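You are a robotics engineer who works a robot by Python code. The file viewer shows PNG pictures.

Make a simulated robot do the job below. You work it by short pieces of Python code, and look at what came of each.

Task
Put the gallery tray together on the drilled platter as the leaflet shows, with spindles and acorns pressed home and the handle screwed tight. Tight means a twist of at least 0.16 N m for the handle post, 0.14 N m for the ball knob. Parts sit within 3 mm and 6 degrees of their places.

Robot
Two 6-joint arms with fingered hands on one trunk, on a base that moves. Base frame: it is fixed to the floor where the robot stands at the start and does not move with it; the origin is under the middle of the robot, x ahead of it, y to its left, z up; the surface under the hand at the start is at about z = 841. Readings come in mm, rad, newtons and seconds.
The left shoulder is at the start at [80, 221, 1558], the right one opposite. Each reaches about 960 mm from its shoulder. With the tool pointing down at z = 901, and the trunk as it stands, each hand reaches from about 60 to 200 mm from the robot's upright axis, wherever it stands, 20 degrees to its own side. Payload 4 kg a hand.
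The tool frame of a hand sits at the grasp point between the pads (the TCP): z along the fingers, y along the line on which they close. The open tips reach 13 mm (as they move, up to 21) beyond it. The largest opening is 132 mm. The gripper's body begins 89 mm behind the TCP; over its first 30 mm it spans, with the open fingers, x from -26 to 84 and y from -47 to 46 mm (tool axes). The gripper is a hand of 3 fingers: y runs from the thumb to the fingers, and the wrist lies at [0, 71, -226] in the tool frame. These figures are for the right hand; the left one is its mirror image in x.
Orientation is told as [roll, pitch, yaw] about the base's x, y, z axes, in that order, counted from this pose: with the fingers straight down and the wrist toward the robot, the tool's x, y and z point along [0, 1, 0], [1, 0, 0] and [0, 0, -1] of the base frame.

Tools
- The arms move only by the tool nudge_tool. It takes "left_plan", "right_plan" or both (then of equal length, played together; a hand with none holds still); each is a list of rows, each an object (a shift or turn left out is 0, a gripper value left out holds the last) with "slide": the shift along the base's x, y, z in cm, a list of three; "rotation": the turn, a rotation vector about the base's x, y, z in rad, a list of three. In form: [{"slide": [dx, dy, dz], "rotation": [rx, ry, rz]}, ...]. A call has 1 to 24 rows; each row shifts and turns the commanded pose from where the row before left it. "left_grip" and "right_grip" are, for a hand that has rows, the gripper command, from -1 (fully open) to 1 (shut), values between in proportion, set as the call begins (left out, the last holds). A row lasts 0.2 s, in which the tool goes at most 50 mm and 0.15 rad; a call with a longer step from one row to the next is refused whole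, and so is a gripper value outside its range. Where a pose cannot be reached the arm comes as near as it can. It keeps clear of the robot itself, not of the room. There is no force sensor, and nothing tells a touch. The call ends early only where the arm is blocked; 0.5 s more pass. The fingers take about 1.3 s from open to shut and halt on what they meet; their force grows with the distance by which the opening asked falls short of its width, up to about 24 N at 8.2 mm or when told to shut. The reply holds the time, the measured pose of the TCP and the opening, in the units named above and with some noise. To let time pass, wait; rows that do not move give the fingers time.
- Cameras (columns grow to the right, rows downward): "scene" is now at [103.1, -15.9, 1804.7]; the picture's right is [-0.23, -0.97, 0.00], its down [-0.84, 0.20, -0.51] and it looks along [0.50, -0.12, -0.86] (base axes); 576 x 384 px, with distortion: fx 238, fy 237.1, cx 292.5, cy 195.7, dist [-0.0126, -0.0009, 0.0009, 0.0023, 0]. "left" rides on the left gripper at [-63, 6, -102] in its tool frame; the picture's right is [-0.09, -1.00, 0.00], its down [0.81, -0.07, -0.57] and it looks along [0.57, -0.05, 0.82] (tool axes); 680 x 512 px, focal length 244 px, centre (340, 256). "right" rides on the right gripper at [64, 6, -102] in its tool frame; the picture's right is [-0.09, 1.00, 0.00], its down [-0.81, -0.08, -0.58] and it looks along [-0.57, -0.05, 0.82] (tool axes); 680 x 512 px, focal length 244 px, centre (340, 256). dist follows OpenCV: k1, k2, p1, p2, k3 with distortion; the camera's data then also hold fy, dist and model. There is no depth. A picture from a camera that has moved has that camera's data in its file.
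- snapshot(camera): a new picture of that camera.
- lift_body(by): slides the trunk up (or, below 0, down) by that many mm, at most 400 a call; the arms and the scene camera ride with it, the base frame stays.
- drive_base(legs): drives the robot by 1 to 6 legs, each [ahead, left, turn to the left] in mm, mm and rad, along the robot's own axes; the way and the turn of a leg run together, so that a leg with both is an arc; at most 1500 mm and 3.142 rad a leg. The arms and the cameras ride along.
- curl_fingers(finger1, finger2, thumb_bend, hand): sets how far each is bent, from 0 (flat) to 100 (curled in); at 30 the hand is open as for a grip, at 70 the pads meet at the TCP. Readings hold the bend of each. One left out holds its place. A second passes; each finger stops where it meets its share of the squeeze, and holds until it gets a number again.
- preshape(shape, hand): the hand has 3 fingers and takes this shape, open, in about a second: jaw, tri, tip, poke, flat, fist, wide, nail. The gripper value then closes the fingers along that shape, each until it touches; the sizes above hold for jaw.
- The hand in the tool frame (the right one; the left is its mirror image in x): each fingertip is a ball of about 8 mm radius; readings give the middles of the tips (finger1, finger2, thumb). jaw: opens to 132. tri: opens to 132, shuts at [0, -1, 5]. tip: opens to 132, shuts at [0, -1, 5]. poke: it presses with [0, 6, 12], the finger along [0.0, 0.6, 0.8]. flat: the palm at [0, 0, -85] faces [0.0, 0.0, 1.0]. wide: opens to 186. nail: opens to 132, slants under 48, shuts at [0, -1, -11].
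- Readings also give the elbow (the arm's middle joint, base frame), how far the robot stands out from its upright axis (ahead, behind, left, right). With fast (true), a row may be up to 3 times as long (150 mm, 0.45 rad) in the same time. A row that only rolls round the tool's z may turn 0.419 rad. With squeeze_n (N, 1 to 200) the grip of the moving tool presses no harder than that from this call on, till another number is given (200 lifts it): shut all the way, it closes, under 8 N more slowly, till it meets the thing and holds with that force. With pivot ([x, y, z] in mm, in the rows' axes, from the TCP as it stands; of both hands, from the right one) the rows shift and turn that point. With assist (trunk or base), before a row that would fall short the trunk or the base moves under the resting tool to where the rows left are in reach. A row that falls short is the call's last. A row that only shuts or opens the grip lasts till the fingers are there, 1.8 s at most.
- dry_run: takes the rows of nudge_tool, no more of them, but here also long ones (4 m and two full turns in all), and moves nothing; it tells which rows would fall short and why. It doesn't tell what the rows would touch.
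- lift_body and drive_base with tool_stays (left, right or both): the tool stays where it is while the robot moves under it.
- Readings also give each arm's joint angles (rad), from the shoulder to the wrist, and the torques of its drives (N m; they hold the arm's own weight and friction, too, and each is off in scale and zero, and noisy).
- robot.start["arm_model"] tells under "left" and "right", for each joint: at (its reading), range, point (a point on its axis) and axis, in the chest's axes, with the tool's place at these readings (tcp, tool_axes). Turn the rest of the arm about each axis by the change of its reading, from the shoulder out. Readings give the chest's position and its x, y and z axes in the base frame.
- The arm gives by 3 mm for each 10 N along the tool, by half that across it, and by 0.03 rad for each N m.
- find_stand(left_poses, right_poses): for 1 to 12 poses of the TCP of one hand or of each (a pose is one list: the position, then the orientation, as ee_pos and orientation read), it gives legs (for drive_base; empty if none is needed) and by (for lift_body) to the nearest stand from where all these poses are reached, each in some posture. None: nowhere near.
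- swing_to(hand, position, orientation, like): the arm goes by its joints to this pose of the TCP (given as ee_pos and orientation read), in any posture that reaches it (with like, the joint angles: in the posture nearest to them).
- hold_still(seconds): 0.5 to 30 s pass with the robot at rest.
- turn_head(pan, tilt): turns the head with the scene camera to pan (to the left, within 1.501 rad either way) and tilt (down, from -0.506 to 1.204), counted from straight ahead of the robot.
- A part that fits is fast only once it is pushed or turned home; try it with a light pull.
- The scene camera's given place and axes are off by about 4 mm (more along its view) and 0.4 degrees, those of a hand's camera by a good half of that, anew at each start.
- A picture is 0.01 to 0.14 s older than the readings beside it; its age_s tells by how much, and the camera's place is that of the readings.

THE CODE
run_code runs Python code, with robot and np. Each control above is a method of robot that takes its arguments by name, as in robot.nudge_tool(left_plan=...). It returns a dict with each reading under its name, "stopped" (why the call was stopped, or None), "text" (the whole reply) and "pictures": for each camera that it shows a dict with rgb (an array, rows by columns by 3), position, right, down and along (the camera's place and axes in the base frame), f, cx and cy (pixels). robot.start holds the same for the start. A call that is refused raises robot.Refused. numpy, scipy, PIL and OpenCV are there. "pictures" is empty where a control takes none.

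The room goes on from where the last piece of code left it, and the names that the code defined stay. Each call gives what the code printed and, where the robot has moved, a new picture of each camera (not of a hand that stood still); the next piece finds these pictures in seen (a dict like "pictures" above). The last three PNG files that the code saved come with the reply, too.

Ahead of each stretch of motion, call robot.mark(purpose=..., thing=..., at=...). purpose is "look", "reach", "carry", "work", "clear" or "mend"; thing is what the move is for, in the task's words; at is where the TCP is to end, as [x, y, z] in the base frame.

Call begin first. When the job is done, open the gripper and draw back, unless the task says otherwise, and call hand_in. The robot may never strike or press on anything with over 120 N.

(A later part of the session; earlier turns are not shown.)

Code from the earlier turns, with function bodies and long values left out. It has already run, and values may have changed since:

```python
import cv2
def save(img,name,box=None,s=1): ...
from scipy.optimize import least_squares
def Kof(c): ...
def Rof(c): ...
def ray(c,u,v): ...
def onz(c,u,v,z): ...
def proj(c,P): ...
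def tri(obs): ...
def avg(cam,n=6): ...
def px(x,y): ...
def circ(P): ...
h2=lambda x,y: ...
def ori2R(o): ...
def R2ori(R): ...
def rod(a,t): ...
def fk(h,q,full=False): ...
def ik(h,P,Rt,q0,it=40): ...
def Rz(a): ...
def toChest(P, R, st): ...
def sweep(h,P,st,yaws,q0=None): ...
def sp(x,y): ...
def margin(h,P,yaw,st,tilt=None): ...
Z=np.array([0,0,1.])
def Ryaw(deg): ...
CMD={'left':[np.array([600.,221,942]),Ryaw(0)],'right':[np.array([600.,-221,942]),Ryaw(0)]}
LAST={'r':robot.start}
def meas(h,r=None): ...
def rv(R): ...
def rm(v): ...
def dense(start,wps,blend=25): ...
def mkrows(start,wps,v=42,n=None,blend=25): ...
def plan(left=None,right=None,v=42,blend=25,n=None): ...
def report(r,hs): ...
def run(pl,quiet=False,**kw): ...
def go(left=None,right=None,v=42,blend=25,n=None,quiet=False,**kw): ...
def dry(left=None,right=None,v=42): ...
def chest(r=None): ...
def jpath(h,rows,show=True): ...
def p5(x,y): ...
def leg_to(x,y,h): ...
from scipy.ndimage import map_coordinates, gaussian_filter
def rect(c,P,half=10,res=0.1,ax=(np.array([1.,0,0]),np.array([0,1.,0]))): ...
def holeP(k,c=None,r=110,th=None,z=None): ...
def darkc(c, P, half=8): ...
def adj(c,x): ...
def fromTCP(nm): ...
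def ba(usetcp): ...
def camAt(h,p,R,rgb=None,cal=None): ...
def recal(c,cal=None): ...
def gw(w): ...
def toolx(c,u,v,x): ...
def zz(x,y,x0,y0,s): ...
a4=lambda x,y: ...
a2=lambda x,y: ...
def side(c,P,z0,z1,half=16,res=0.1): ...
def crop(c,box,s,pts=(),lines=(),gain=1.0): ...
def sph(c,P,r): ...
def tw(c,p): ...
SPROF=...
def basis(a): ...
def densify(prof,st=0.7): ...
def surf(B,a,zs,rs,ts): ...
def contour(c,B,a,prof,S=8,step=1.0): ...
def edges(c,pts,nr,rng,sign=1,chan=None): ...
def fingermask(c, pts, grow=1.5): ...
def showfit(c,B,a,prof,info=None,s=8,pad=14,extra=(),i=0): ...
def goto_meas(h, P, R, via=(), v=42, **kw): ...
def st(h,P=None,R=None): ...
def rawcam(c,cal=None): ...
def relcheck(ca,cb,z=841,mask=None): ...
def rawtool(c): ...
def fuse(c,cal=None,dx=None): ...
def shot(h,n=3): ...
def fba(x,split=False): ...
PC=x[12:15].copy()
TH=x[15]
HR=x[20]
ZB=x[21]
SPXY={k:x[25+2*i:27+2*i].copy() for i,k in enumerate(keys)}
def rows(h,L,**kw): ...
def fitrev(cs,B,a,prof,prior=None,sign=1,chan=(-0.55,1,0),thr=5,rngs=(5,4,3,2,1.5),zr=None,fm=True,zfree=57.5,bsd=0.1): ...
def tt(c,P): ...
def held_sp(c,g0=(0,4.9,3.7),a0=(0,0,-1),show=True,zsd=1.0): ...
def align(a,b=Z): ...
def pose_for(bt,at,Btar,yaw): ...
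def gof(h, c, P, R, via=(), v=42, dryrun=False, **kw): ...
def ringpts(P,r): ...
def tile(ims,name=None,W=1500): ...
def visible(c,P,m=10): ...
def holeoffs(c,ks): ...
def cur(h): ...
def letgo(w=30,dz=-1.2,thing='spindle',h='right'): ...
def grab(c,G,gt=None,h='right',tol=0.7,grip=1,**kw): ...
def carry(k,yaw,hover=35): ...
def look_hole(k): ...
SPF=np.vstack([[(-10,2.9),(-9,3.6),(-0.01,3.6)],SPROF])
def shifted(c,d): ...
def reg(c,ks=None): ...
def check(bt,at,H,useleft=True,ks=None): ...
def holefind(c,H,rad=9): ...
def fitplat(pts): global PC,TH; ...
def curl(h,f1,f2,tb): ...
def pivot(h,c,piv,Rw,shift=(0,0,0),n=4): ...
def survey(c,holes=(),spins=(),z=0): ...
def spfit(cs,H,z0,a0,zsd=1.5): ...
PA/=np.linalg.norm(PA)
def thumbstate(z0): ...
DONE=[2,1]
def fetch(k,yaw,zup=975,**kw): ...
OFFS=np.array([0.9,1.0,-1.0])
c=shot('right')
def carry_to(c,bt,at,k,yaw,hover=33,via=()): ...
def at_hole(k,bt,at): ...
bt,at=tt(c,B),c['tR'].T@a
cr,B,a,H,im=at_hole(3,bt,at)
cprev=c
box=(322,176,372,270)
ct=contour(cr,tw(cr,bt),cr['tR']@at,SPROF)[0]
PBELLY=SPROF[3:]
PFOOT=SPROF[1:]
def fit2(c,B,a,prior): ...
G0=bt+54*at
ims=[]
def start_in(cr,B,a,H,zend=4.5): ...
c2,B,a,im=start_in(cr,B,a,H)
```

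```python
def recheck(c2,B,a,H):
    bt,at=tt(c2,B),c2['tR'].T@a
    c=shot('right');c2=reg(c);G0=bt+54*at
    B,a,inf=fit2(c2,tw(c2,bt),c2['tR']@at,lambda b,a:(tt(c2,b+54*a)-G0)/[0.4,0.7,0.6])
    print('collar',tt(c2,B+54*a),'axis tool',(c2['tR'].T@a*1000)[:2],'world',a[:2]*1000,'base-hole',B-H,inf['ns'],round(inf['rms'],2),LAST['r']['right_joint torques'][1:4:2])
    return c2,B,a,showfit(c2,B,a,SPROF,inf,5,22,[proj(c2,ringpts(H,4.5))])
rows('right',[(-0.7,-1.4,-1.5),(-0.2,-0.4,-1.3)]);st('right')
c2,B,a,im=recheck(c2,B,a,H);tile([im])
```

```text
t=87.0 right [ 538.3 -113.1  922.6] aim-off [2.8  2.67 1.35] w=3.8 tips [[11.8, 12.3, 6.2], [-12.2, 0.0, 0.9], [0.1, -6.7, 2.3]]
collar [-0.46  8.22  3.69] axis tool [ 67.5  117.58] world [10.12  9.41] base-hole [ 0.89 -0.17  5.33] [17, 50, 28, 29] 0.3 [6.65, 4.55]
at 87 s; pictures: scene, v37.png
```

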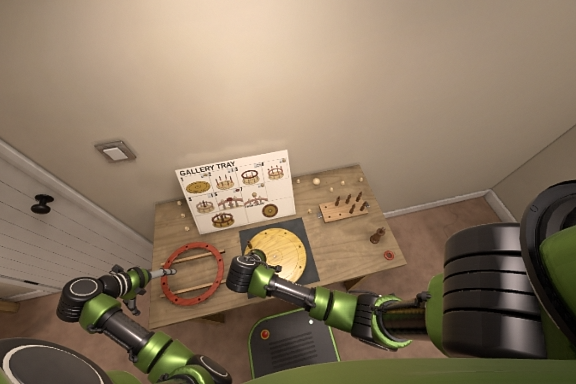

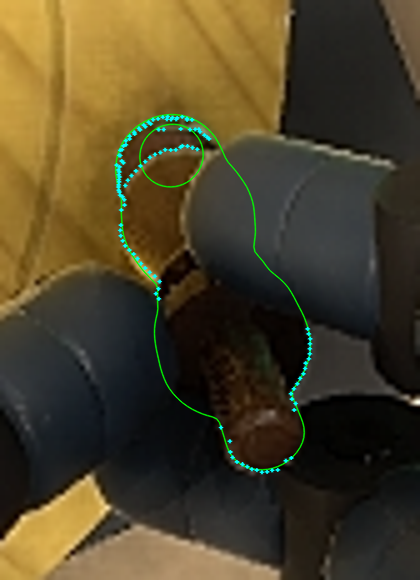

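```python
TB=np.array([-0.3,-53.5,4.0])
def to_thumb(c2,T,yaw,hover=6,TBv=None,h='right',rise=24,thing='spindle',w=90):
    P,R=pose_for(TB,PA,T+[0,0,7.6+hover],yaw)
    robot.mark(purpose='work',thing=thing,at=(P-[0,0,hover+5]).tolist())
    dp=CMD[h][0]+OFFS-c2['tp']*0-CMD[h][0];p0=CMD[h][0]+OFFS;R0_=CMD[h][1]
    r1=[{'slide':[0,0,z/10],'rotation':[0,0,0]} for z in (1.5,0.5,0)]
    s0=(CMD[h][0]+[0,0,2],R0_)
    Rm=rm(0.45*rv(R@R0_.T))@R0_
    zt=T[2]+7.6+hover+7
    w1=np.r_[p0[:2],p0[2]+rise];tbm=0.5*(w1+R0_@TB+T);tbm[2]=zt
    r2=mkrows(s0,[(w1-OFFS,R0_),(tbm-Rm@TB-OFFS,Rm),(P-OFFS,R)],v=28,blend=8)
    t=robot.dry_run(**{h+'_plan':(r1+r2)[:24]})['text']
    if 'every row' not in t: raise RuntimeError(t)
    run({h+'_plan':r1+r2},True,**{h+'_grip':gw(w)});st(h,P,R)
def under_thumb(k,z0,a0=Z,zsd=1.0):
    H=holeP(k,PC,HR,TH);c=shot('right')
    pts=survey(c,[j for j in range(8) if j not in DONE and j!=k],[j for j in DONE if (j-k)%8 in (1,7)])
    o=np.mean([(v-holeP(j,PC,HR,TH)) for j,v in pts.items()],0) if pts else np.zeros(3);o[2]=0;cr=shifted(c,-o)
    tb=np.array(LAST['r']['right_fingertips'][2])
    B,a,inf=fitrev([cr],H+z0*np.array(a0),a0,SPROF,prior=lambda b,a:np.r_[(b-H-a*z0)/[0.4,0.4,zsd]],zfree=100,rngs=(7,5,3,2,1.5));T=B+73.7*a
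    print('base-hole',B-H,'tilt',a[:2]*1000,inf['n'],round(inf['rms'],2),'thumb - top',tw(cr,tb)-T,'thumb z',tw(cr,tb)[2].round(1),'torques',LAST['r']['right_joint torques'][1:4:2])
    return cr,B,a,T,showfit(cr,B,a,SPROF,inf,4,18)
to_thumb(c2,H+[0,0,79],200)
cr,B,a,T,im=under_thumb(3,5.3);tile([im])
```

```text
t=89.7 right [ 481.6 -130.7  966.5] aim-off [ 2.54  0.52 -2.67] w=90.9 miss [ 1.64 -0.48 -1.67] rot [-1.7 -1.  -1.1] tips [[11.7, 52.9, 4.9], [-12.1, 52.9, 5.4], [0.2, -54.7, 4.5]]
{4: [0.8, -1.3], 2: [-0.2, -0.5]}
base-hole [-0.92  0.44  6.1 ] tilt [  7.09 -31.53] 58 0.43 thumb - top [ 3.15  1.76 10.54] thumb z 951.5 torques [6.43, 5.8]
at 90 s; pictures: scene, right, v38.png
```

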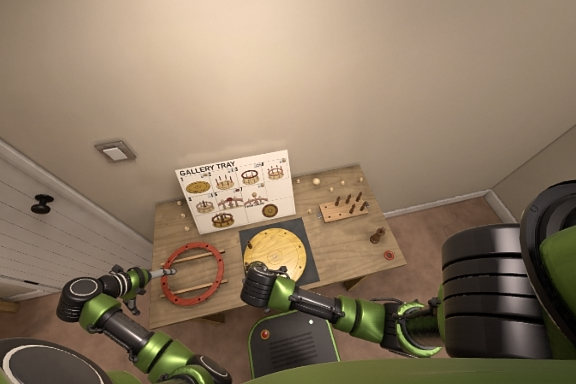

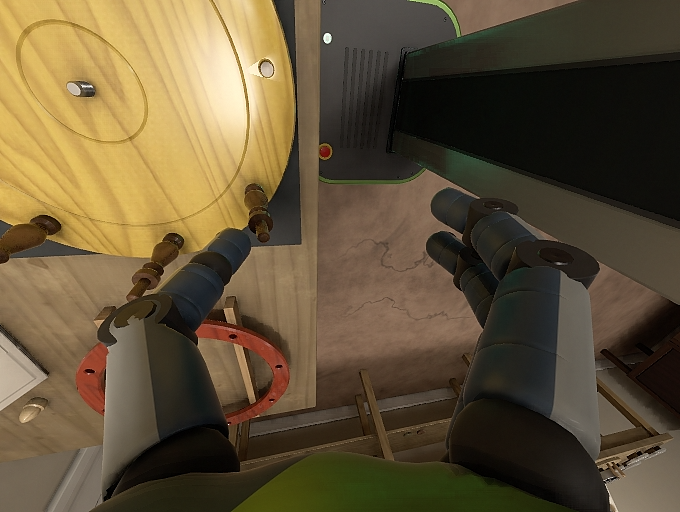

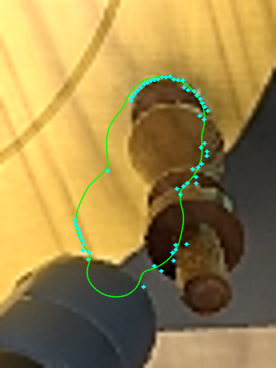

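```python
def scan_tilt(c,H,z0):
    best=None
    for tx in np.arange(-0.24,0.25,0.04):
        for ty in np.arange(-0.24,0.25,0.04):
            if np.hypot(tx,ty)>0.26: continue
            a=np.array([tx,ty,1]);a/=np.linalg.norm(a)
            pr=densify(SPROF[4:],3.0);m=H+a*z0
            d=m-c['position'];e=np.cross(a,d);e/=np.linalg.norm(e)
            g=c['rgb'].astype(float)@np.array([-0.55,1,0]) if best is None else g
            def val(s):
                P=np.vstack([m+pr[:,:1]*a+sg*(pr[:,1:]*s[0]+s[1])*e for sg in (1,-1)]);uv=proj(c,P)
                return map_coordinates(g,[uv[:,1],uv[:,0]],order=1,mode='nearest')
            sc=np.mean(np.clip(val((1,2.0)),0,25))-np.mean(np.clip(val((0.6,0)),0,25))
            if best is None or sc>best[0]: best=(sc,a)
    return best[1]
def under_thumb(k,z0,a0=None,zsd=1.0):
    H=holeP(k,PC,HR,TH);c=shot('right')
    pts=survey(c,[j for j in range(8) if j not in DONE and j!=k],[j for j in DONE if (j-k)%8 in (1,7)])
    o=np.mean([(v-holeP(j,PC,HR,TH)) for j,v in pts.items()],0) if pts else np.zeros(3);o[2]=0;cr=shifted(c,-o)
    tb=np.array(LAST['r']['right_fingertips'][2])
    if a0 is None: a0=scan_tilt(cr,H,z0)
    B,a,inf=fitrev([cr],H+z0*np.array(a0),a0,SPROF,prior=lambda b,a:np.r_[(b-H-a*z0)/[0.4,0.4,zsd]],zfree=100,rngs=(5,3,2,1.5),zr=(4.5,80));T=B+73.7*a
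    print('base-hole',B-H,'tilt',a[:2]*1000,inf['n'],round(inf['rms'],2),'thumb - top',tw(cr,tb)-T,'thumb z',tw(cr,tb)[2].round(1),'torques',LAST['r']['right_joint torques'][1:4:2])
    return cr,B,a,T,showfit(cr,B,a,SPROF,inf,4,18)
cr,B,a,T,im=under_thumb(3,5.3);tile([im])
```

```text
{4: [0.9, -1.3], 2: [-0.1, -0.5]}
base-hole [-1.27 -0.17  5.09] tilt [-130.48  -51.75] 66 0.46 thumb - top [13.62  3.89 12.24] thumb z 951.5 torques [6.43, 5.8]
at 90 s; pictures: v39.png
```

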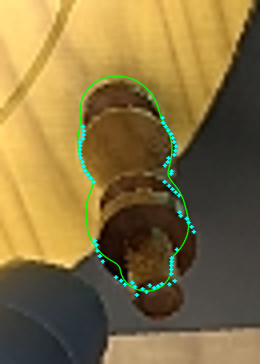

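```python
def top_from_pixel(c,uv,H,L):
    d=ray(c,*uv);o=c['position']-H;b=o@d;t=-b-np.sqrt(b*b-(o@o-L*L));return c['position']+t*d
lo=np.floor(contour(cr,B,a,SPROF)[0].min(0)).astype(int)-18
uv=zz(161,298,lo[0],lo[1],4);T=top_from_pixel(cr,uv,H,78.8);a0=(T-H)/78.8;print(uv,T-H,a0)
B,a,inf=fitrev([cr],H+5.1*a0,a0,SPROF,prior=lambda b,a:np.r_[(b-H-a*5.1)/[0.5,0.5,0.7]],zfree=100,rngs=(2,1.5),zr=(4.5,80),sign=0,chan=(0.3,0.55,0.15));print(B-H,a*1000,inf['rms'],B+73.7*a-H)
tile([showfit(cr,B,a,SPROF,inf,8,10),showfit(cr,H+5.1*a0,a0,SPROF,None,8,10)])
```

```text
(np.float64(263.875), np.float64(237.125)) [-13.19   0.13  77.69] [-0.17  0.    0.99]
[-1.37 -0.01  4.98] [-157.82    8.65  987.43] 0.29414479849186453 [-13.     0.63  77.75]
at 90 s; pictures: v40.png
```

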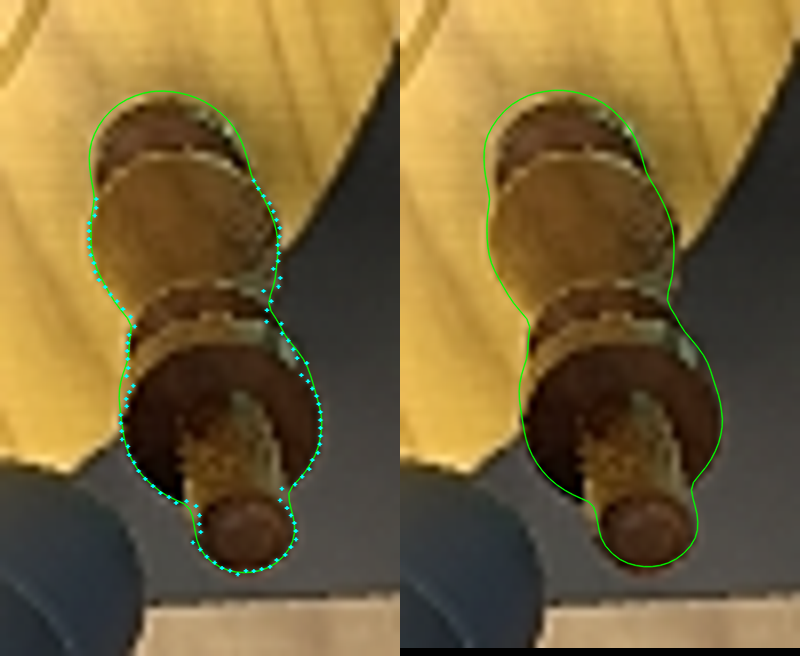

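```python
def thumb_up(cr,T,H,pre=1.2):
    tb=tw(cr,LAST['r']['right_fingertips'][2]);off=(T-H)*[1,1,0];n=np.linalg.norm(off);u=off/max(n,1e-6)
    side_=u*min(1.8,0.2*n)
    tgt=T+side_+[0,0,np.sqrt(7.7**2-side_@side_)];d=tgt-tb;L=[]
    lat=d*[1,1,0];nl=np.linalg.norm(lat)
    if nl>6: L+=[tuple(lat*0.5+[0,0,max(0,d[2]+4)]),tuple(lat*0.5)];d[2]-=max(0,d[2]+4)
    elif nl>0.5: L+=[tuple(lat)]
    L+=[(0,0,d[2]*0.65),(0,0,d[2]*0.35-pre)]
    if n>1.5:
        m=max(1,int(np.ceil(n/4)));L+=[tuple(-off*1.03/m)]*m
    rows('right',L);st('right')
thumb_up(cr,B+73.7*a,H)
cr,B,a,T,im=under_thumb(3,4.8,Z);tile([im])
```

```text
t=91.7 right [ 476.3 -130.4  963.9] aim-off [1.39 0.66 0.99] w=90.2 tips [[11.7, 52.9, 4.9], [-12.1, 52.9, 5.4], [0.1, -55.2, 4.5]]
{4: [2.2, -1.7], 2: [0.7, -0.6]}
base-hole [-0.47  0.08  4.63] tilt [13.84 12.35] 83 0.23 thumb - top [-2.93  0.25 10.61] thumb z 950.1 torques [3.06, 3.91]
at 92 s; pictures: scene, right, v41.png
```

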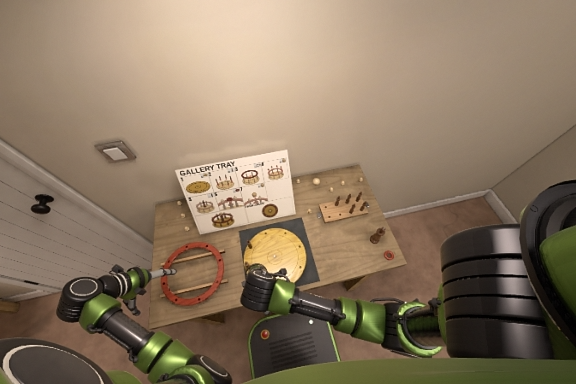

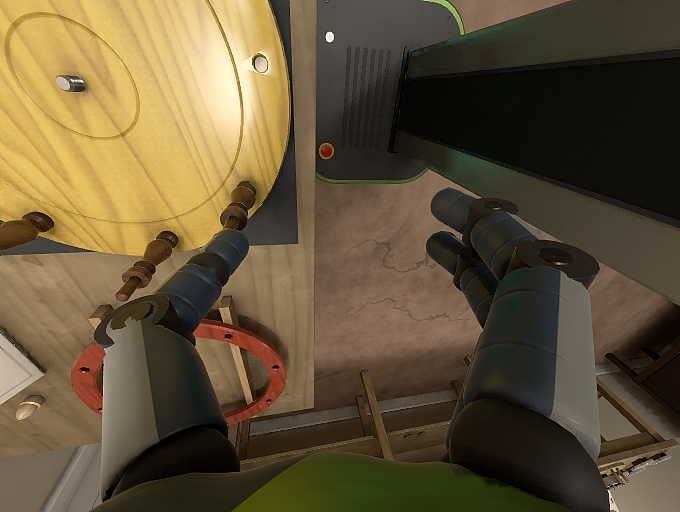

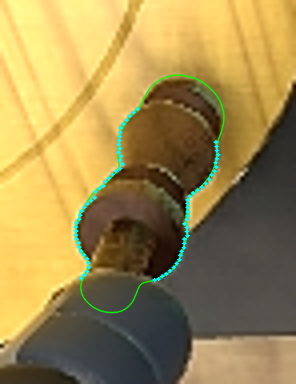

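```python
def azdir(h='right'):
    cpos,A=chest();sh=cpos+A@np.array([74,-221 if h=='right' else 221,0]);d=(meas(h)[0]-sh)*[1,1,0];return d/np.linalg.norm(d)
def press(dz,fix=(0,0),comp=0.0,h='right'):
    lat=np.r_[fix,0]-azdir(h)*comp;n=max(2,int(np.ceil(dz/2.6)))
    rows(h,[tuple(np.r_[fix,0]*(0.6 if i==0 else 0.4 if i==1 else 0)-azdir(h)*comp/n+[0,0,-dz/n]) for i in range(n)]);st(h)
press(8,fix=-0.7*(T-H)[:2],comp=0.8)
cr,B,a,T,im=under_thumb(3,1.5,Z,2.0);tile([im])
```

```text
t=93.0 right [ 476.4 -130.2  958.9] aim-off [2.17 2.3  3.99] w=88.5 tips [[11.7, 52.9, 4.9], [-12.1, 52.9, 5.4], [0.1, -53.0, 4.3]]
{4: [1.6, 0.0], 2: [0.7, 0.8]}
base-hole [-0.47 -0.07  0.21] tilt [-9.98 -8.71] 81 0.26 thumb - top [-2.91  0.58 10.26] thumb z 945.3 torques [-0.6, 2.16]
at 93 s; pictures: scene, right, v42.png
```

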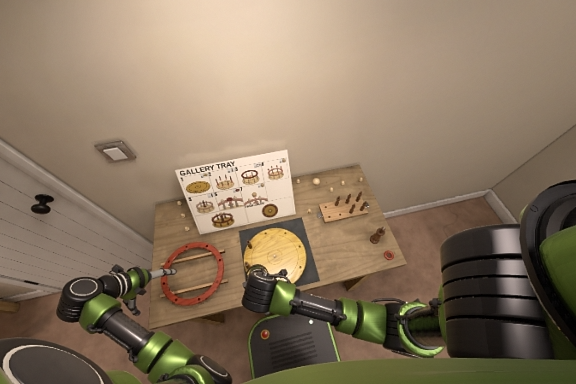

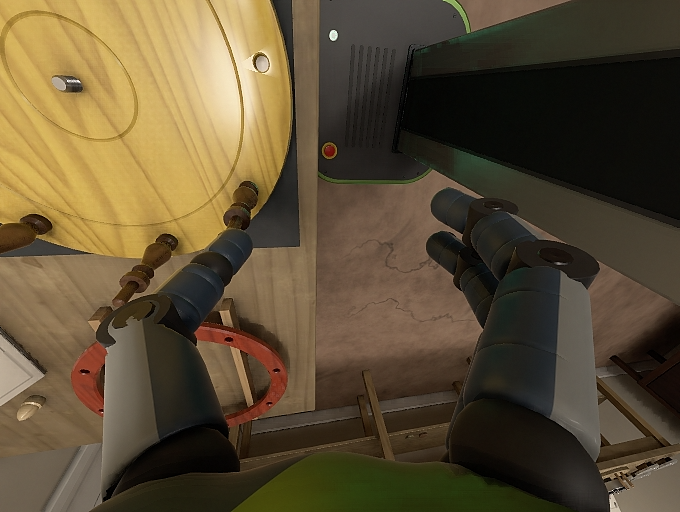

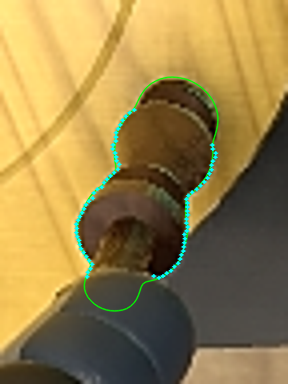

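```python
press(4,fix=-0.5*(T-H)[:2],comp=0.8)
cr,B,a,T,im=under_thumb(3,0,Z,2.0);tile([im])
```

```text
t=93.7 right [ 477.3 -128.4  958.7] aim-off [2.77 4.49 7.79] w=89.7 tips [[11.7, 52.9, 4.9], [-12.1, 52.9, 5.4], [0.1, -53.0, 4.3]]
{4: [1.3, 0.1], 2: [0.3, 1.1]}
base-hole [-0.59 -0.05 -0.68] tilt [13.64 17.76] 85 0.25 thumb - top [-3.56 -0.2  11.64] thumb z 945.8 torques [-3.19, -0.39]
at 94 s; pictures: scene, v43.png
```

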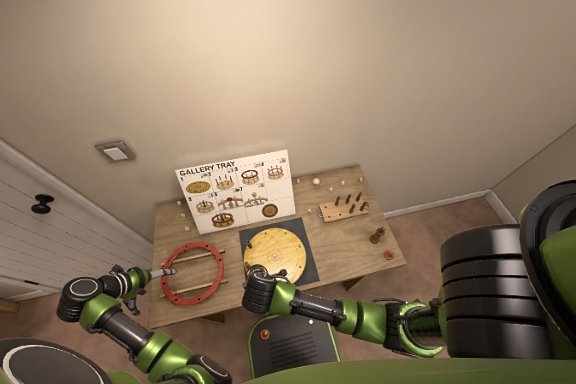

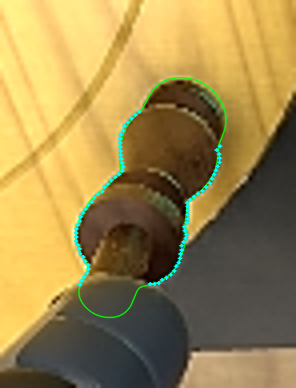

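```python
DONE=[2,1,3]
robot.mark(purpose='clear',thing='spindle',at=(meas('right')[0]+[20,-20,30]).tolist())
rows('right',[(1,1.5,6),(1,1,10),(12,-8,12),(22,-16,5),(10,-8,0)]);st('right')
c=shot('right')
def heights(c,ks,show=True):
    ims=[]
    for k in ks:
        H=holeP(k,PC,HR,TH)
        if not(visible(c,H) and visible(c,H+[0,0,73],3)): continue
        B,a,inf=fitrev([c],H,Z,SPROF,prior=lambda b,a:np.r_[(b-H)/[0.3,0.3,5]],zfree=100,rngs=(3,2,1.5),sign=0,chan=(0.3,0.55,0.15))
        print(k,'base-hole',B-H,'tilt',a[:2]*1000,'top',B+73.7*a-H,inf['n'],round(inf['rms'],2));ims.append(showfit(c,B,a,SPROF,inf,5,8))
    return ims
pts=survey(c,(0,4,5,7),(2,1));cr=reg(c)
tile(heights(cr,DONE))
```

```text
t=95.9 right [ 521.5 -162.   981.5] aim-off [ 0.97  0.39 -2.41] w=90.4 tips [[11.7, 52.9, 4.9], [-12.1, 52.9, 5.4], [0.1, -54.9, 4.4]]
{0: [-1.0, -0.5], 4: [1.0, -0.3], 1: [-0.1, -0.6]}
2 base-hole [ 0.02  0.01 -4.74] tilt [22.33 73.81] top [ 1.66  5.45 68.74] 76 0.31
1 base-hole [ 0.05  0.01 -0.22] tilt [-2.49 -5.32] top [-0.13 -0.38 73.48] 187 0.25
3 base-hole [ 0.65  0.15 -0.95] tilt [11.1   6.09] top [ 1.47  0.6  72.74] 118 0.29
at 96 s; pictures: scene, right, v44.png
```

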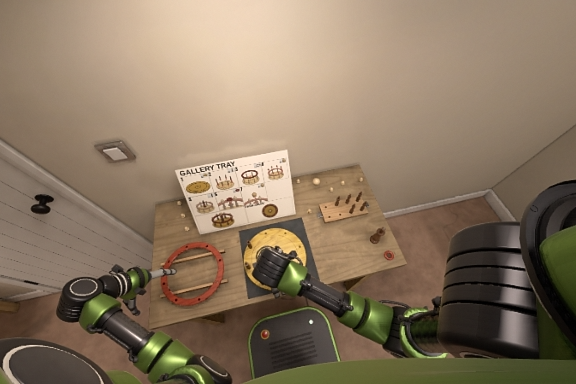

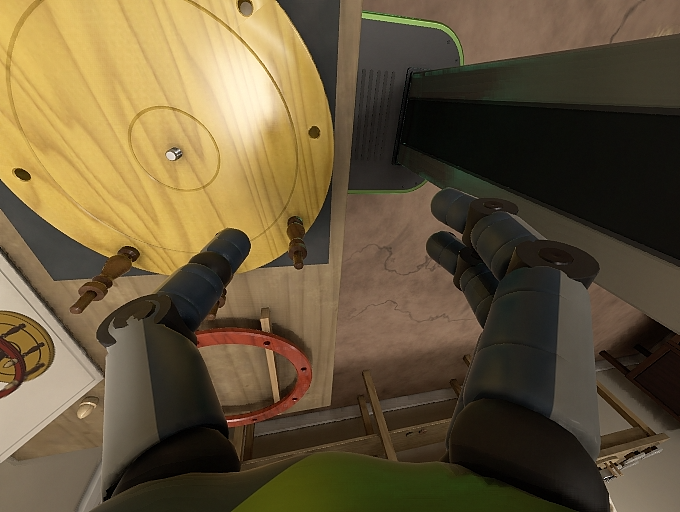

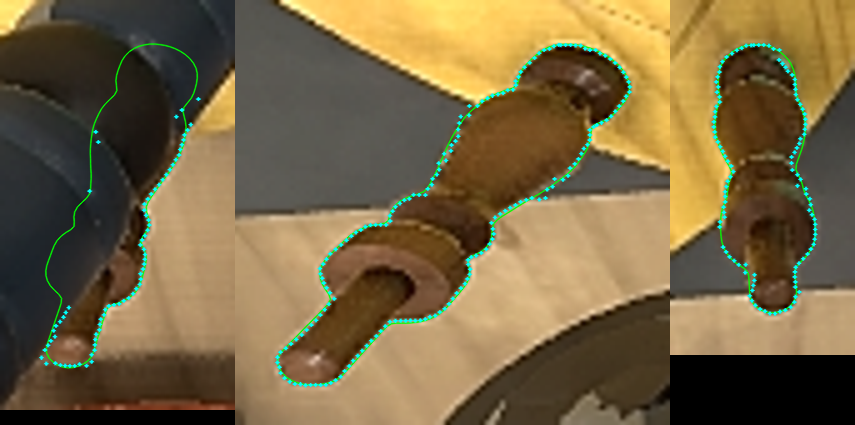

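```python
GT=np.array([0,4.0,5.2])
c,G,Rg,im=fetch('b2',160,right_grip=gw(30))
grab(c,G,squeeze_n=7)
c=shot('right');B,a,inf=fit2(c,np.r_[SPXY['b2'],ZB],Z,lambda b,a:np.r_[(tt(c,b+54*a)-GT)/[1,3,0.7]]);print(tt(c,B+54*a),c['tR'].T@a*1000,B-np.r_[SPXY['b2'],ZB])
tile([im,showfit(c,B,a,SPROF,inf,5,20)])
```

```text
t=99.7 right [ 856.2 -437.5  913.7] aim-off [-0.31  0.47 -1.66] w=29.2 miss [-1.21 -0.53 -0.66] rot [-1.6 -1.4  5.5] tips [[12.5, 23.4, 6.0], [-12.3, 24.2, 5.9], [-0.8, -23.8, 4.9]]
collar in tool [-0.96  3.02  4.45] vs grid [ 0.5  -0.61] n 177 0.22
t=101.9 right [ 858.1 -436.4  915. ] aim-off [ 0.29  1.02 -1.03] w=6.8 tips [[11.8, 9.2, 5.4], [-12.1, 9.2, 5.2], [-0.2, -11.2, 3.1]]
[-0.52  2.99  5.1 ] [ -22.74   65.34 -997.6 ] [ 1.36 -0.11  0.55]
at 102 s; pictures: scene, right, v45.png
```

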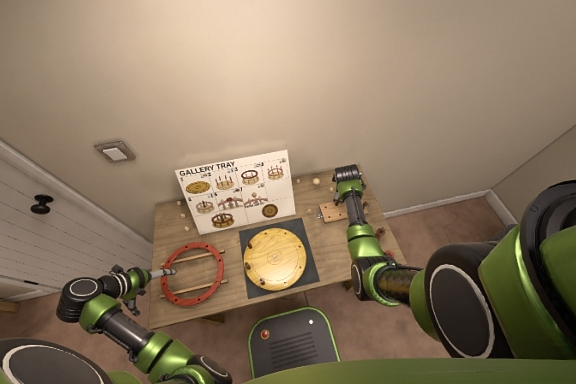

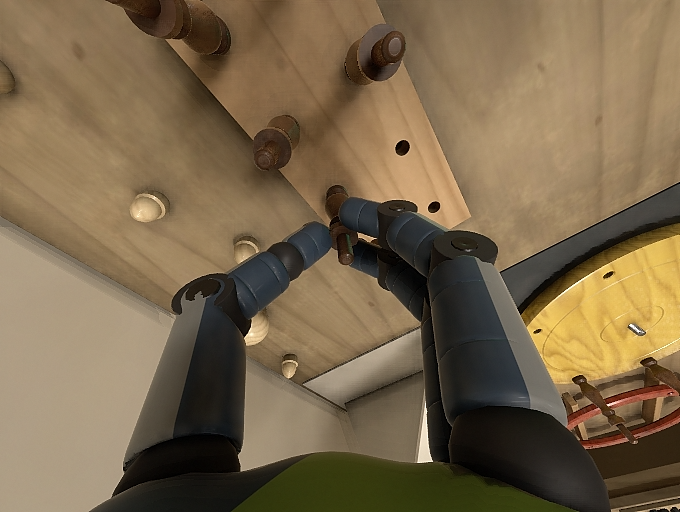

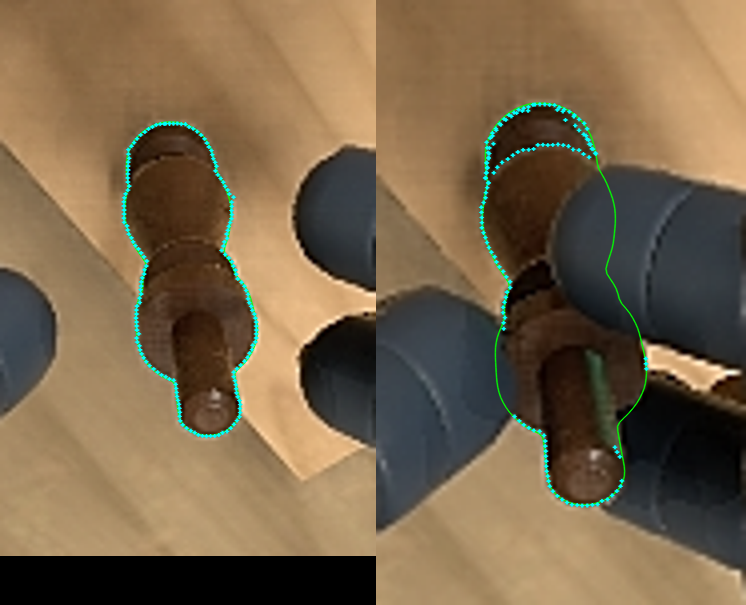

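```python
def lift_carry(bt,at,k,yaw,hover=33,clr=44,via=()):
    H=holeP(k,PC,HR,TH);P,R=pose_for(bt,at,H+[0,0,hover],yaw)
    robot.mark(purpose='carry',thing='spindle',at=(P-[0,0,hover-5]).tolist())
    R0_=CMD['right'][1];p0=CMD['right'][0]
    r1=[{'slide':[0,0,z/10],'rotation':[0,0,0]} for z in (3,7,12)]
    r2=mkrows((p0+[0,0,22],R0_),[(p0+[0,0,clr],R0_)]+list(via)+[(P-OFFS,R)],blend=15)
    t=robot.dry_run(right_plan=(r1+r2)[:24])['text']
    if 'every row' not in t: raise RuntimeError(t)
    run({'right_plan':r1+r2},True);st('right',P,R)
def at_hole(k,bt,at):
    H=holeP(k,PC,HR,TH);c=shot('right')
    pts=survey(c,[j for j in range(8) if j not in DONE and j!=k],[j for j in DONE if (j-k)%8 in (1,7)])
    o=np.mean([(v-holeP(j,PC,HR,TH)) for j,v in pts.items()],0);o[2]=0
    cr=shifted(c,-o);G0=bt+54*at
    B,a,inf=fit2(cr,tw(cr,bt),cr['tR']@at,lambda b,a:(tt(cr,b+54*a)-G0)/[0.4,0.7,0.4])
    print('collar',tt(cr,B+54*a),'axis tool',(cr['tR'].T@a*1000)[:2],'world',a[:2]*1000,'tip-hole',B-10*a-H,'| earlier pose',tw(cr,bt-10*at)-H,inf['ns'],round(inf['rms'],2),LAST['r']['right_joint torques'][1:4:2])
    return cr,B,a,H,showfit(cr,B,a,SPROF,inf,6,22,[proj(cr,ringpts(H,4.5))])
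bt,at=tt(c,B),c['tR'].T@a
lift_carry(bt,at,0,160)
cr,B,a,H,im=at_hole(0,bt,at);tile([im])
```

```text
t=105.9 right [ 732.5 -122.   951.7] aim-off [ 2.32  0.94 -2.33] w=6.6 miss [ 1.42 -0.06 -1.33] rot [-1.5 -2.   5.8] tips [[11.8, 9.2, 5.4], [-12.1, 9.2, 5.2], [-0.2, -11.2, 3.1]]
{7: [0.5, 2.1]}
collar [-0.59  3.16  5.17] axis tool [-1.3  85.47] world [-27.6  -11.41] tip-hole [ 3.13 -0.98 21.65] | earlier pose [ 1.59 -1.95 21.68] [19, 73, 31, 36] 0.28 [15.2, 5.13]
at 106 s; pictures: scene, right, v46.png
```

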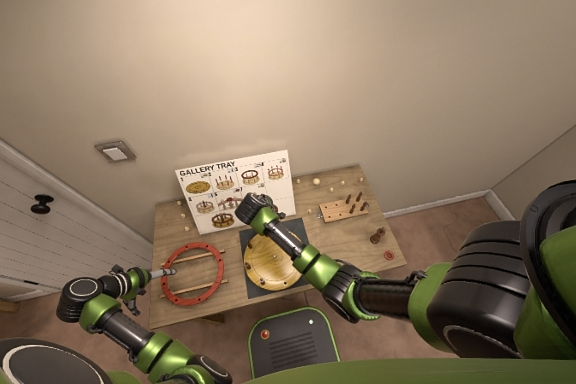

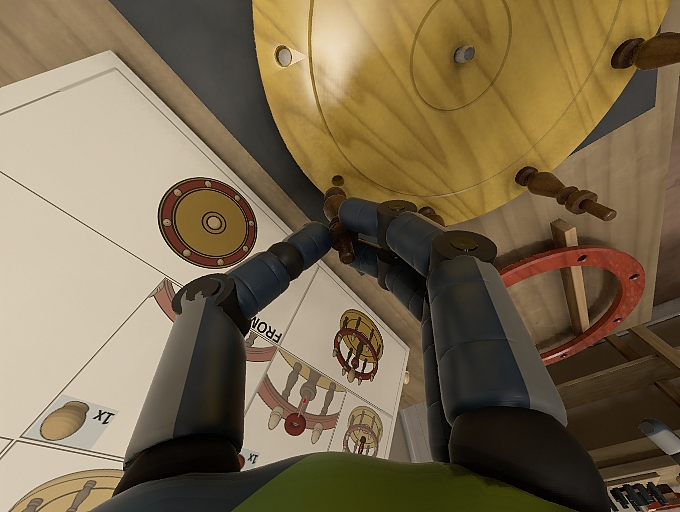

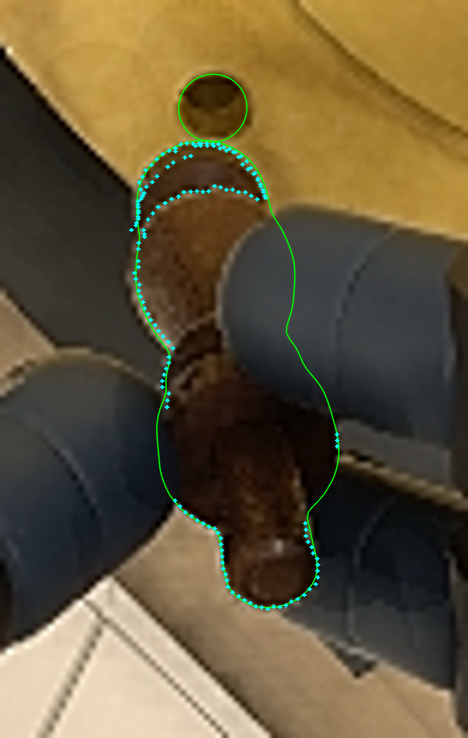

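```python
def regall(c,k):
    pts=survey(c,[j for j in range(8) if j not in DONE and j!=k],[j for j in DONE if (j-k)%8 in (1,2,6,7) and not fingermask(c,proj(c,holeP(j,PC,HR,TH)+[0,0,40]),6)[0]])
    o=np.mean([(v-holeP(j,PC,HR,TH)) for j,v in pts.items()],0) if pts else np.zeros(3);o[2]=0;return shifted(c,-o)
def recheck(c2,B,a,k):
    H=holeP(k,PC,HR,TH);bt,at=tt(c2,B),c2['tR'].T@a
    c2=regall(shot('right'),k);G0=bt+54*at
    B,a,inf=fit2(c2,tw(c2,bt),c2['tR']@at,lambda b,a:(tt(c2,b+54*a)-G0)/[0.4,0.7,0.6])
    print('collar',tt(c2,B+54*a),'axis tool',(c2['tR'].T@a*1000)[:2],'world',a[:2]*1000,'base-hole',B-H,inf['ns'],round(inf['rms'],2),LAST['r']['right_joint torques'][1:4:2])
    return c2,B,a,showfit(c2,B,a,SPROF,inf,5,22,[proj(c2,ringpts(H,4.5))])
def start_in(cr,B,a,k,zend=3.0):
    H=holeP(k,PC,HR,TH);bt,at=tt(cr,B),cr['tR'].T@a
    R=align(a)@cr['tR'];P=lambda z:H+[0,0,z]-R@bt
    dp=CMD['right'][0]-cr['tp'];dR=CMD['right'][1]@cr['tR'].T;az=azdir()
    r1=mkrows(CMD['right'],[(P(15)+dp-0.5*az,dR@R)],n=2)
    d=15-zend
    r2=[{'slide':[float(q) for q in (np.array([0,0,-d*f])-az*g)/10],'rotation':[0,0,0]} for f,g in ((0.33,0),(0.27,0),(0.2,0.3),(0.12,0.3),(0.08,0))]
    run({'right_plan':r1+r2},True);st('right',P(zend))
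    return recheck(cr,B,a,k)
c2,B,a,im=start_in(cr,B,a,0);tile([im])
```

```text
t=107.8 right [ 729.4 -121.4  924.4] aim-off [ 1.31  0.47 -0.95] w=4.0 miss [-1.95  0.58  1.36] tips [[12.5, 8.4, 5.3], [-12.1, 9.2, 5.2], [-0.2, -10.4, 3.0]]
{2: [-0.6, 0.7]}
collar [-0.79  3.29  4.94] axis tool [37.93 63.52] world [  4.66 -45.78] base-hole [-1.36  2.78  4.46] [13, 46, 14, 27] 0.32 [14.78, 5.73]
at 108 s; pictures: scene, right, v47.png
```

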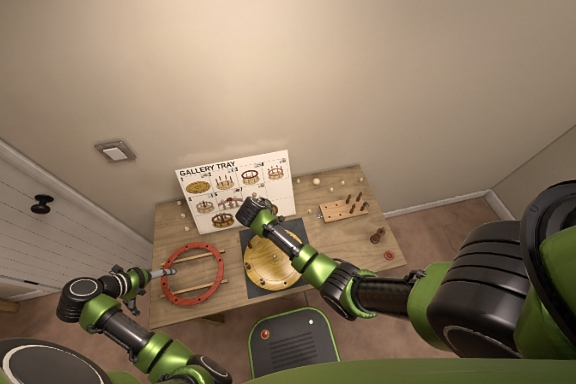

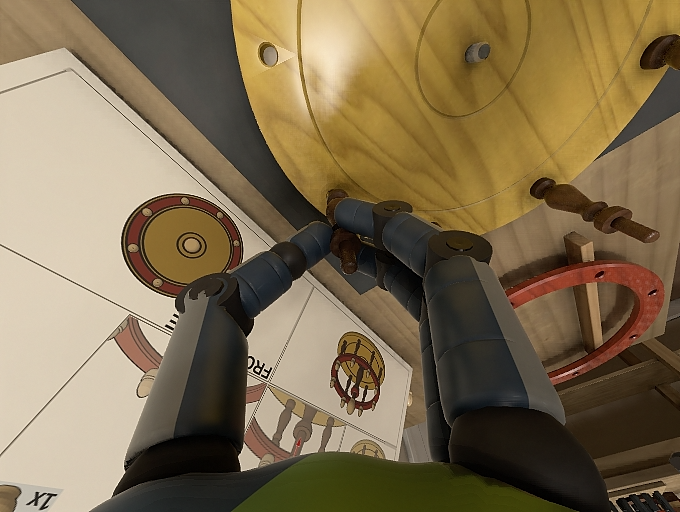

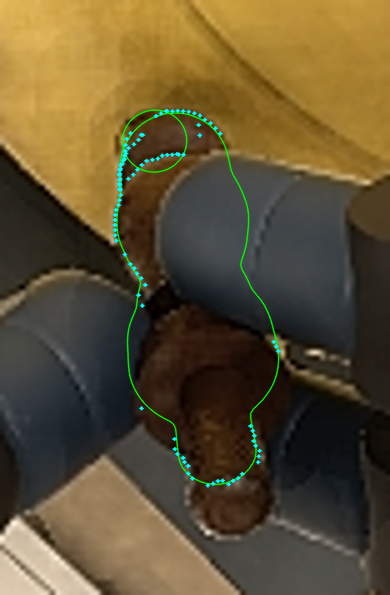

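```python
cl=shot('left');clr=reg(cl,(6,7));print(holeoffs(cl,(6,7)))
res=[]
for z0 in (6,8,10):
    B,a,inf=fitrev([c2],H+[0,0,z0],np.array([-0.02,0.02,1]),SPROF,prior=lambda b,a:np.r_[(b-H-[0,0,z0])/[1,1,2]],rngs=(5,3,2,1.5),sign=0,chan=(0.3,0.55,0.15));print(B-H,a*1000,inf['n'],inf['rms'],tt(c2,B+54*a))
tile([showfit(c2,B,a,SPROF,inf,6,15,[proj(c2,ringpts(H,4.5))]),side(clr,H,850,950,16,0.14)])
```

```text
{6: array([0.77, 0.46])}
[-1.46  0.64  6.93] [ 13.13  42.29 999.02] 115 0.3329384131309036 [-3.38  4.04  2.53]
[-1.63  0.28  8.2 ] [ 10.84  32.93 999.4 ] 116 0.32146172699363557 [-2.46  4.12  1.23]
[-1.91 -0.09  9.98] [  9.52  16.83 999.81] 116 0.31586045771885235 [-1.19  4.19 -0.57]
at 108 s; pictures: v48.png
```

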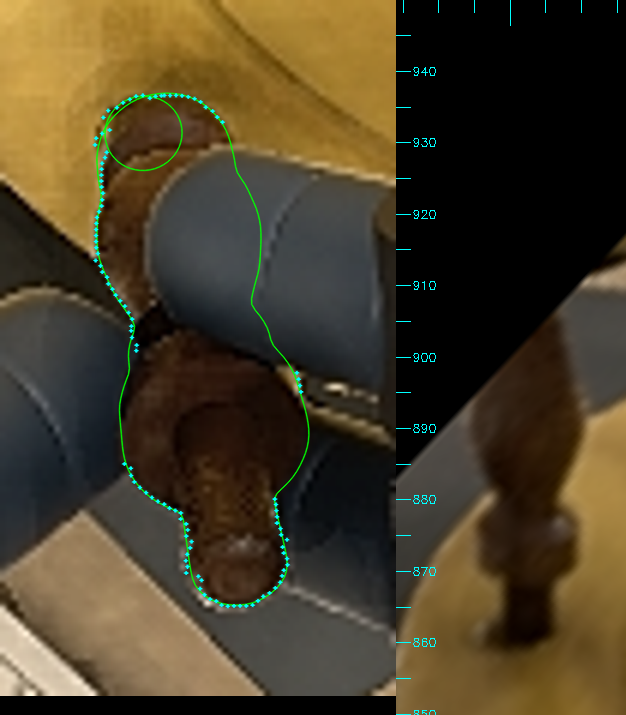

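```python
robot.mark(purpose='mend',thing='spindle',at=(meas('right')[0]+[2.3,0,3]).tolist())
rows('right',[(0,0,2.5),(2.3,0.3,1.0)]);st('right')
def both(k,B0,a0,G0,gs=(0.7,0.7,0.7)):
    H=holeP(k,PC,HR,TH);c2=regall(shot('right'),k);cl=shot('left');clr=reg(cl,[j for j in (0,6,7,5) if j not in DONE and j!=k])
    B,a,inf=fit2(c2,tw(c2,G0)-54*a0,a0,lambda b,a:(tt(c2,b+54*a)-G0)/gs)
    print('collar',tt(c2,B+54*a),'axis tool',(c2['tR'].T@a*1000)[:2],'world',a[:2]*1000,'tip-hole',B-10*a-H,inf['ns'],round(inf['rms'],2))
    return c2,clr,B,a,[showfit(c2,B,a,SPF,inf,6,15,[proj(c2,ringpts(H,4.5))]),showfit(clr,B,a,SPF[:8],None,10,14,[proj(clr,ringpts(H,4.5))])]
c2,clr,B,a,ims=both(0,B,a,np.array([-0.9,4.2,-0.6]));tile(ims)
```

```text
t=108.6 right [ 731.1 -120.5  927.4] aim-off [ 0.71  1.07 -1.45] w=4.0 tips [[11.6, 6.8, 5.2], [-12.1, 9.2, 5.2], [-0.2, -10.4, 3.0]]
{2: [0.2, 0.8]}
collar [-1.16  4.32 -0.57] axis tool [-21.43  90.56] world [-1.17 19.28] tip-hole [-0.01  0.21  3.3 ] [14, 74, 23, 30] 0.3
at 109 s; pictures: scene, right, v49.png
```

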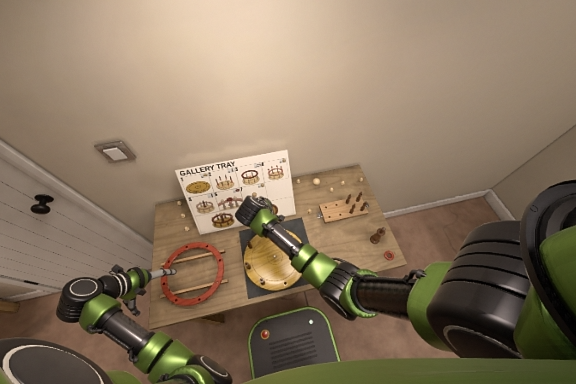

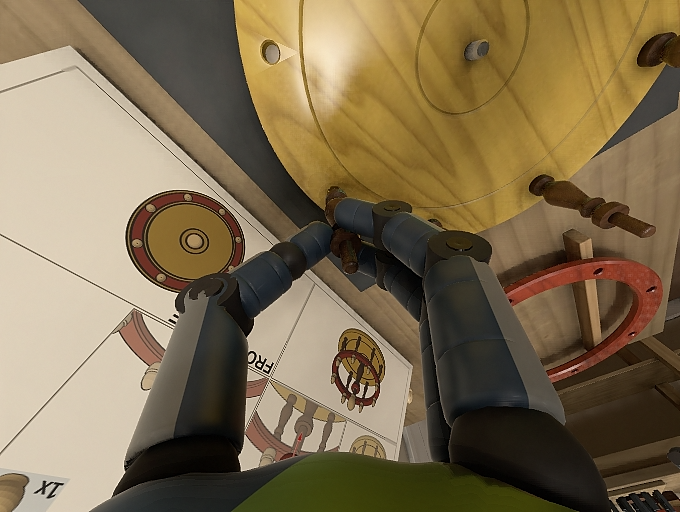

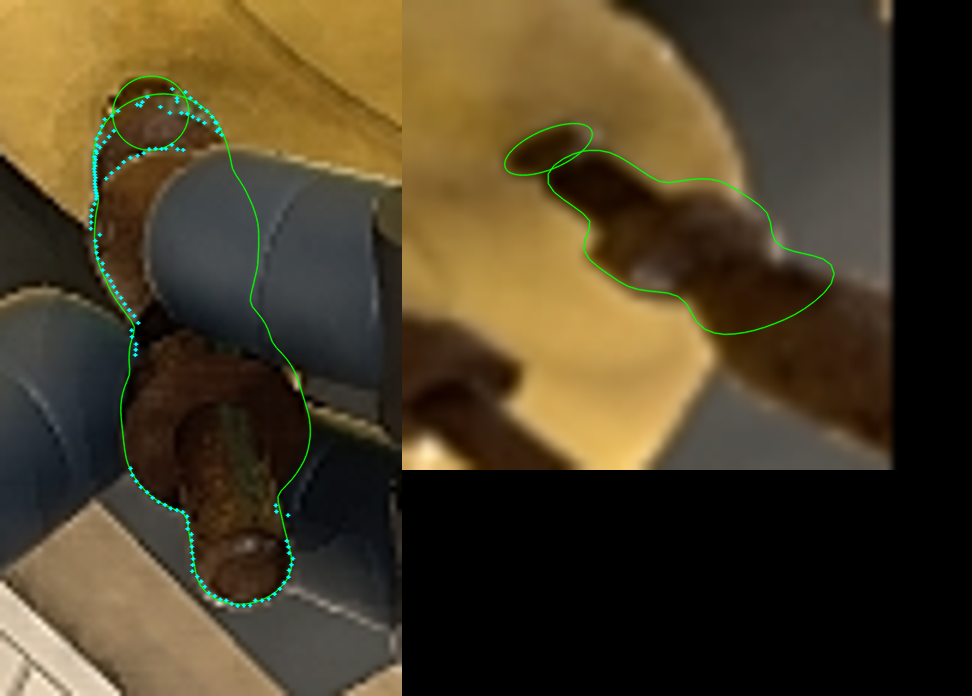

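```python
robot.mark(purpose='carry',thing='spindle',at=(meas('right')[0]+[0,0,-8]).tolist())
rows('right',[(0,-0.1,-3),(0,0,-3),(0,-0.3,-2),(0,-0.4,-1.5)]);st('right')
c2,clr,B,a,ims=both(0,B,a,tt(c2,B+54*a),(0.7,0.7,1.2));print(LAST['r']['right_joint torques'][1:4:2]);tile(ims)
```

```text
t=109.8 right [ 732.8 -121.5  918.9] aim-off [ 2.41  0.87 -0.45] w=4.2 tips [[12.1, 6.2, 4.2], [-12.4, 6.9, 4.8], [0.1, -9.4, 2.2]]
{2: [0.7, 0.6]}
collar [-2.01  5.4  -2.35] axis tool [-22.95 106.56] world [-14.79  25.95] tip-hole [ 0.87 -0.14 -3.07] [7, 71, 20, 33] 0.31
[13.68, 5.06]
at 110 s; pictures: scene, right, v50.png
```

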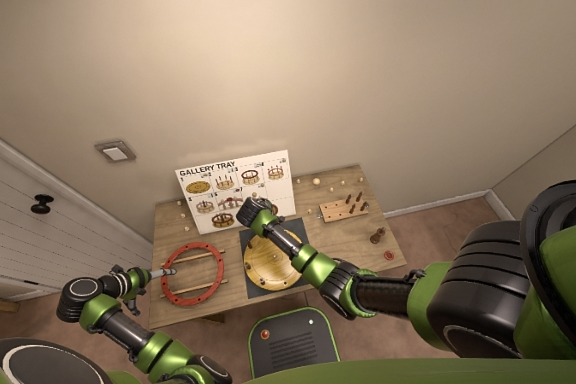

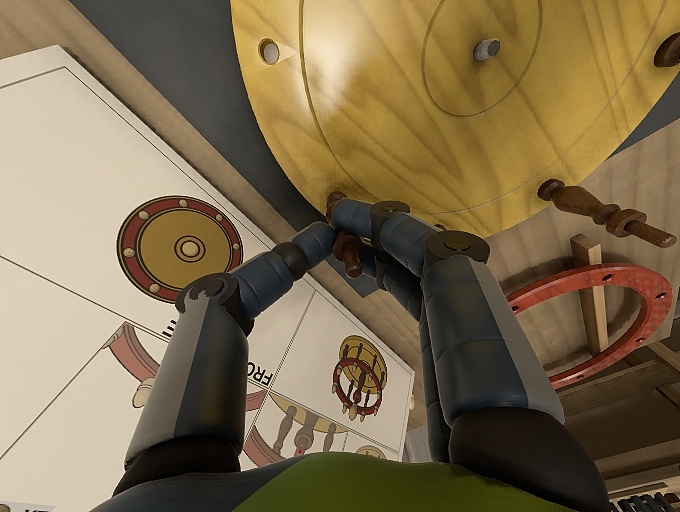

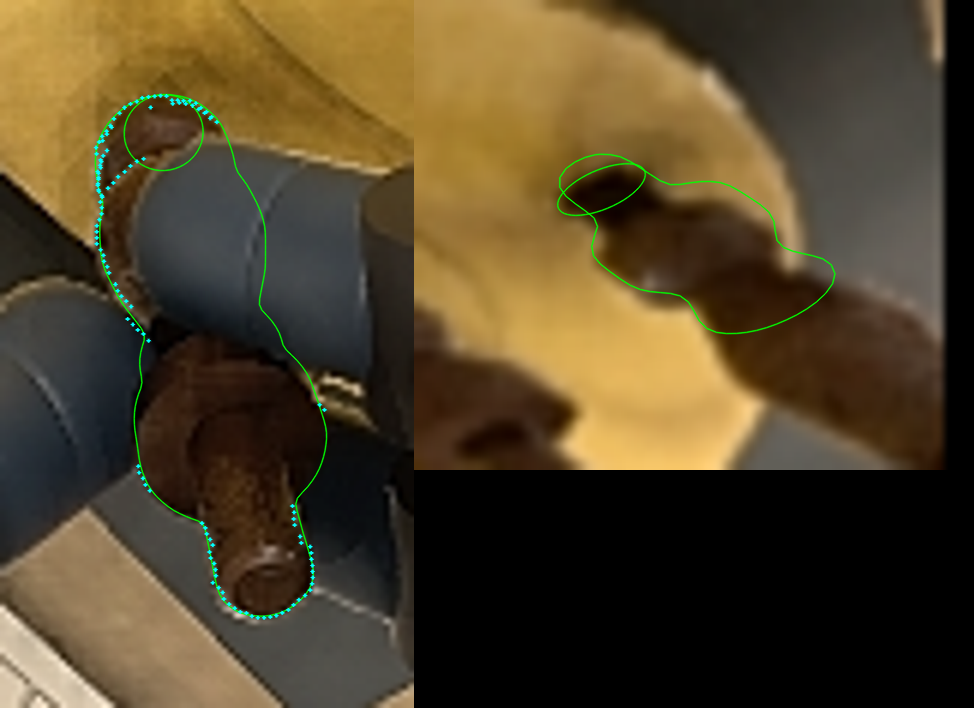

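```python
rows('right',[(0.2,-0.7,-1.5),(0,-0.3,-1.3)]);st('right')
c2,clr,B,a,ims=both(0,B,a,tt(c2,B+54*a),(0.7,0.7,1.2));print(LAST['r']['right_joint torques'][1:4:2]);tile(ims+[side(clr,H,850,950,16,0.2)])
```

```text
t=110.5 right [ 731.6 -120.7  915.9] aim-off [ 1.01  2.67 -0.65] w=4.0 tips [[12.0, 5.8, 3.9], [-11.0, 8.9, 4.3], [-0.4, -8.0, 2.3]]
{2: [-0.4, 1.3]}
collar [-2.66  6.26 -4.22] axis tool [ -5.75 112.87] world [-27.3   11.68] tip-hole [ 1.01  0.86 -4.66] [0, 68, 13, 30] 0.27
[13.23, 4.93]
at 111 s; pictures: scene, right, v51.png
```

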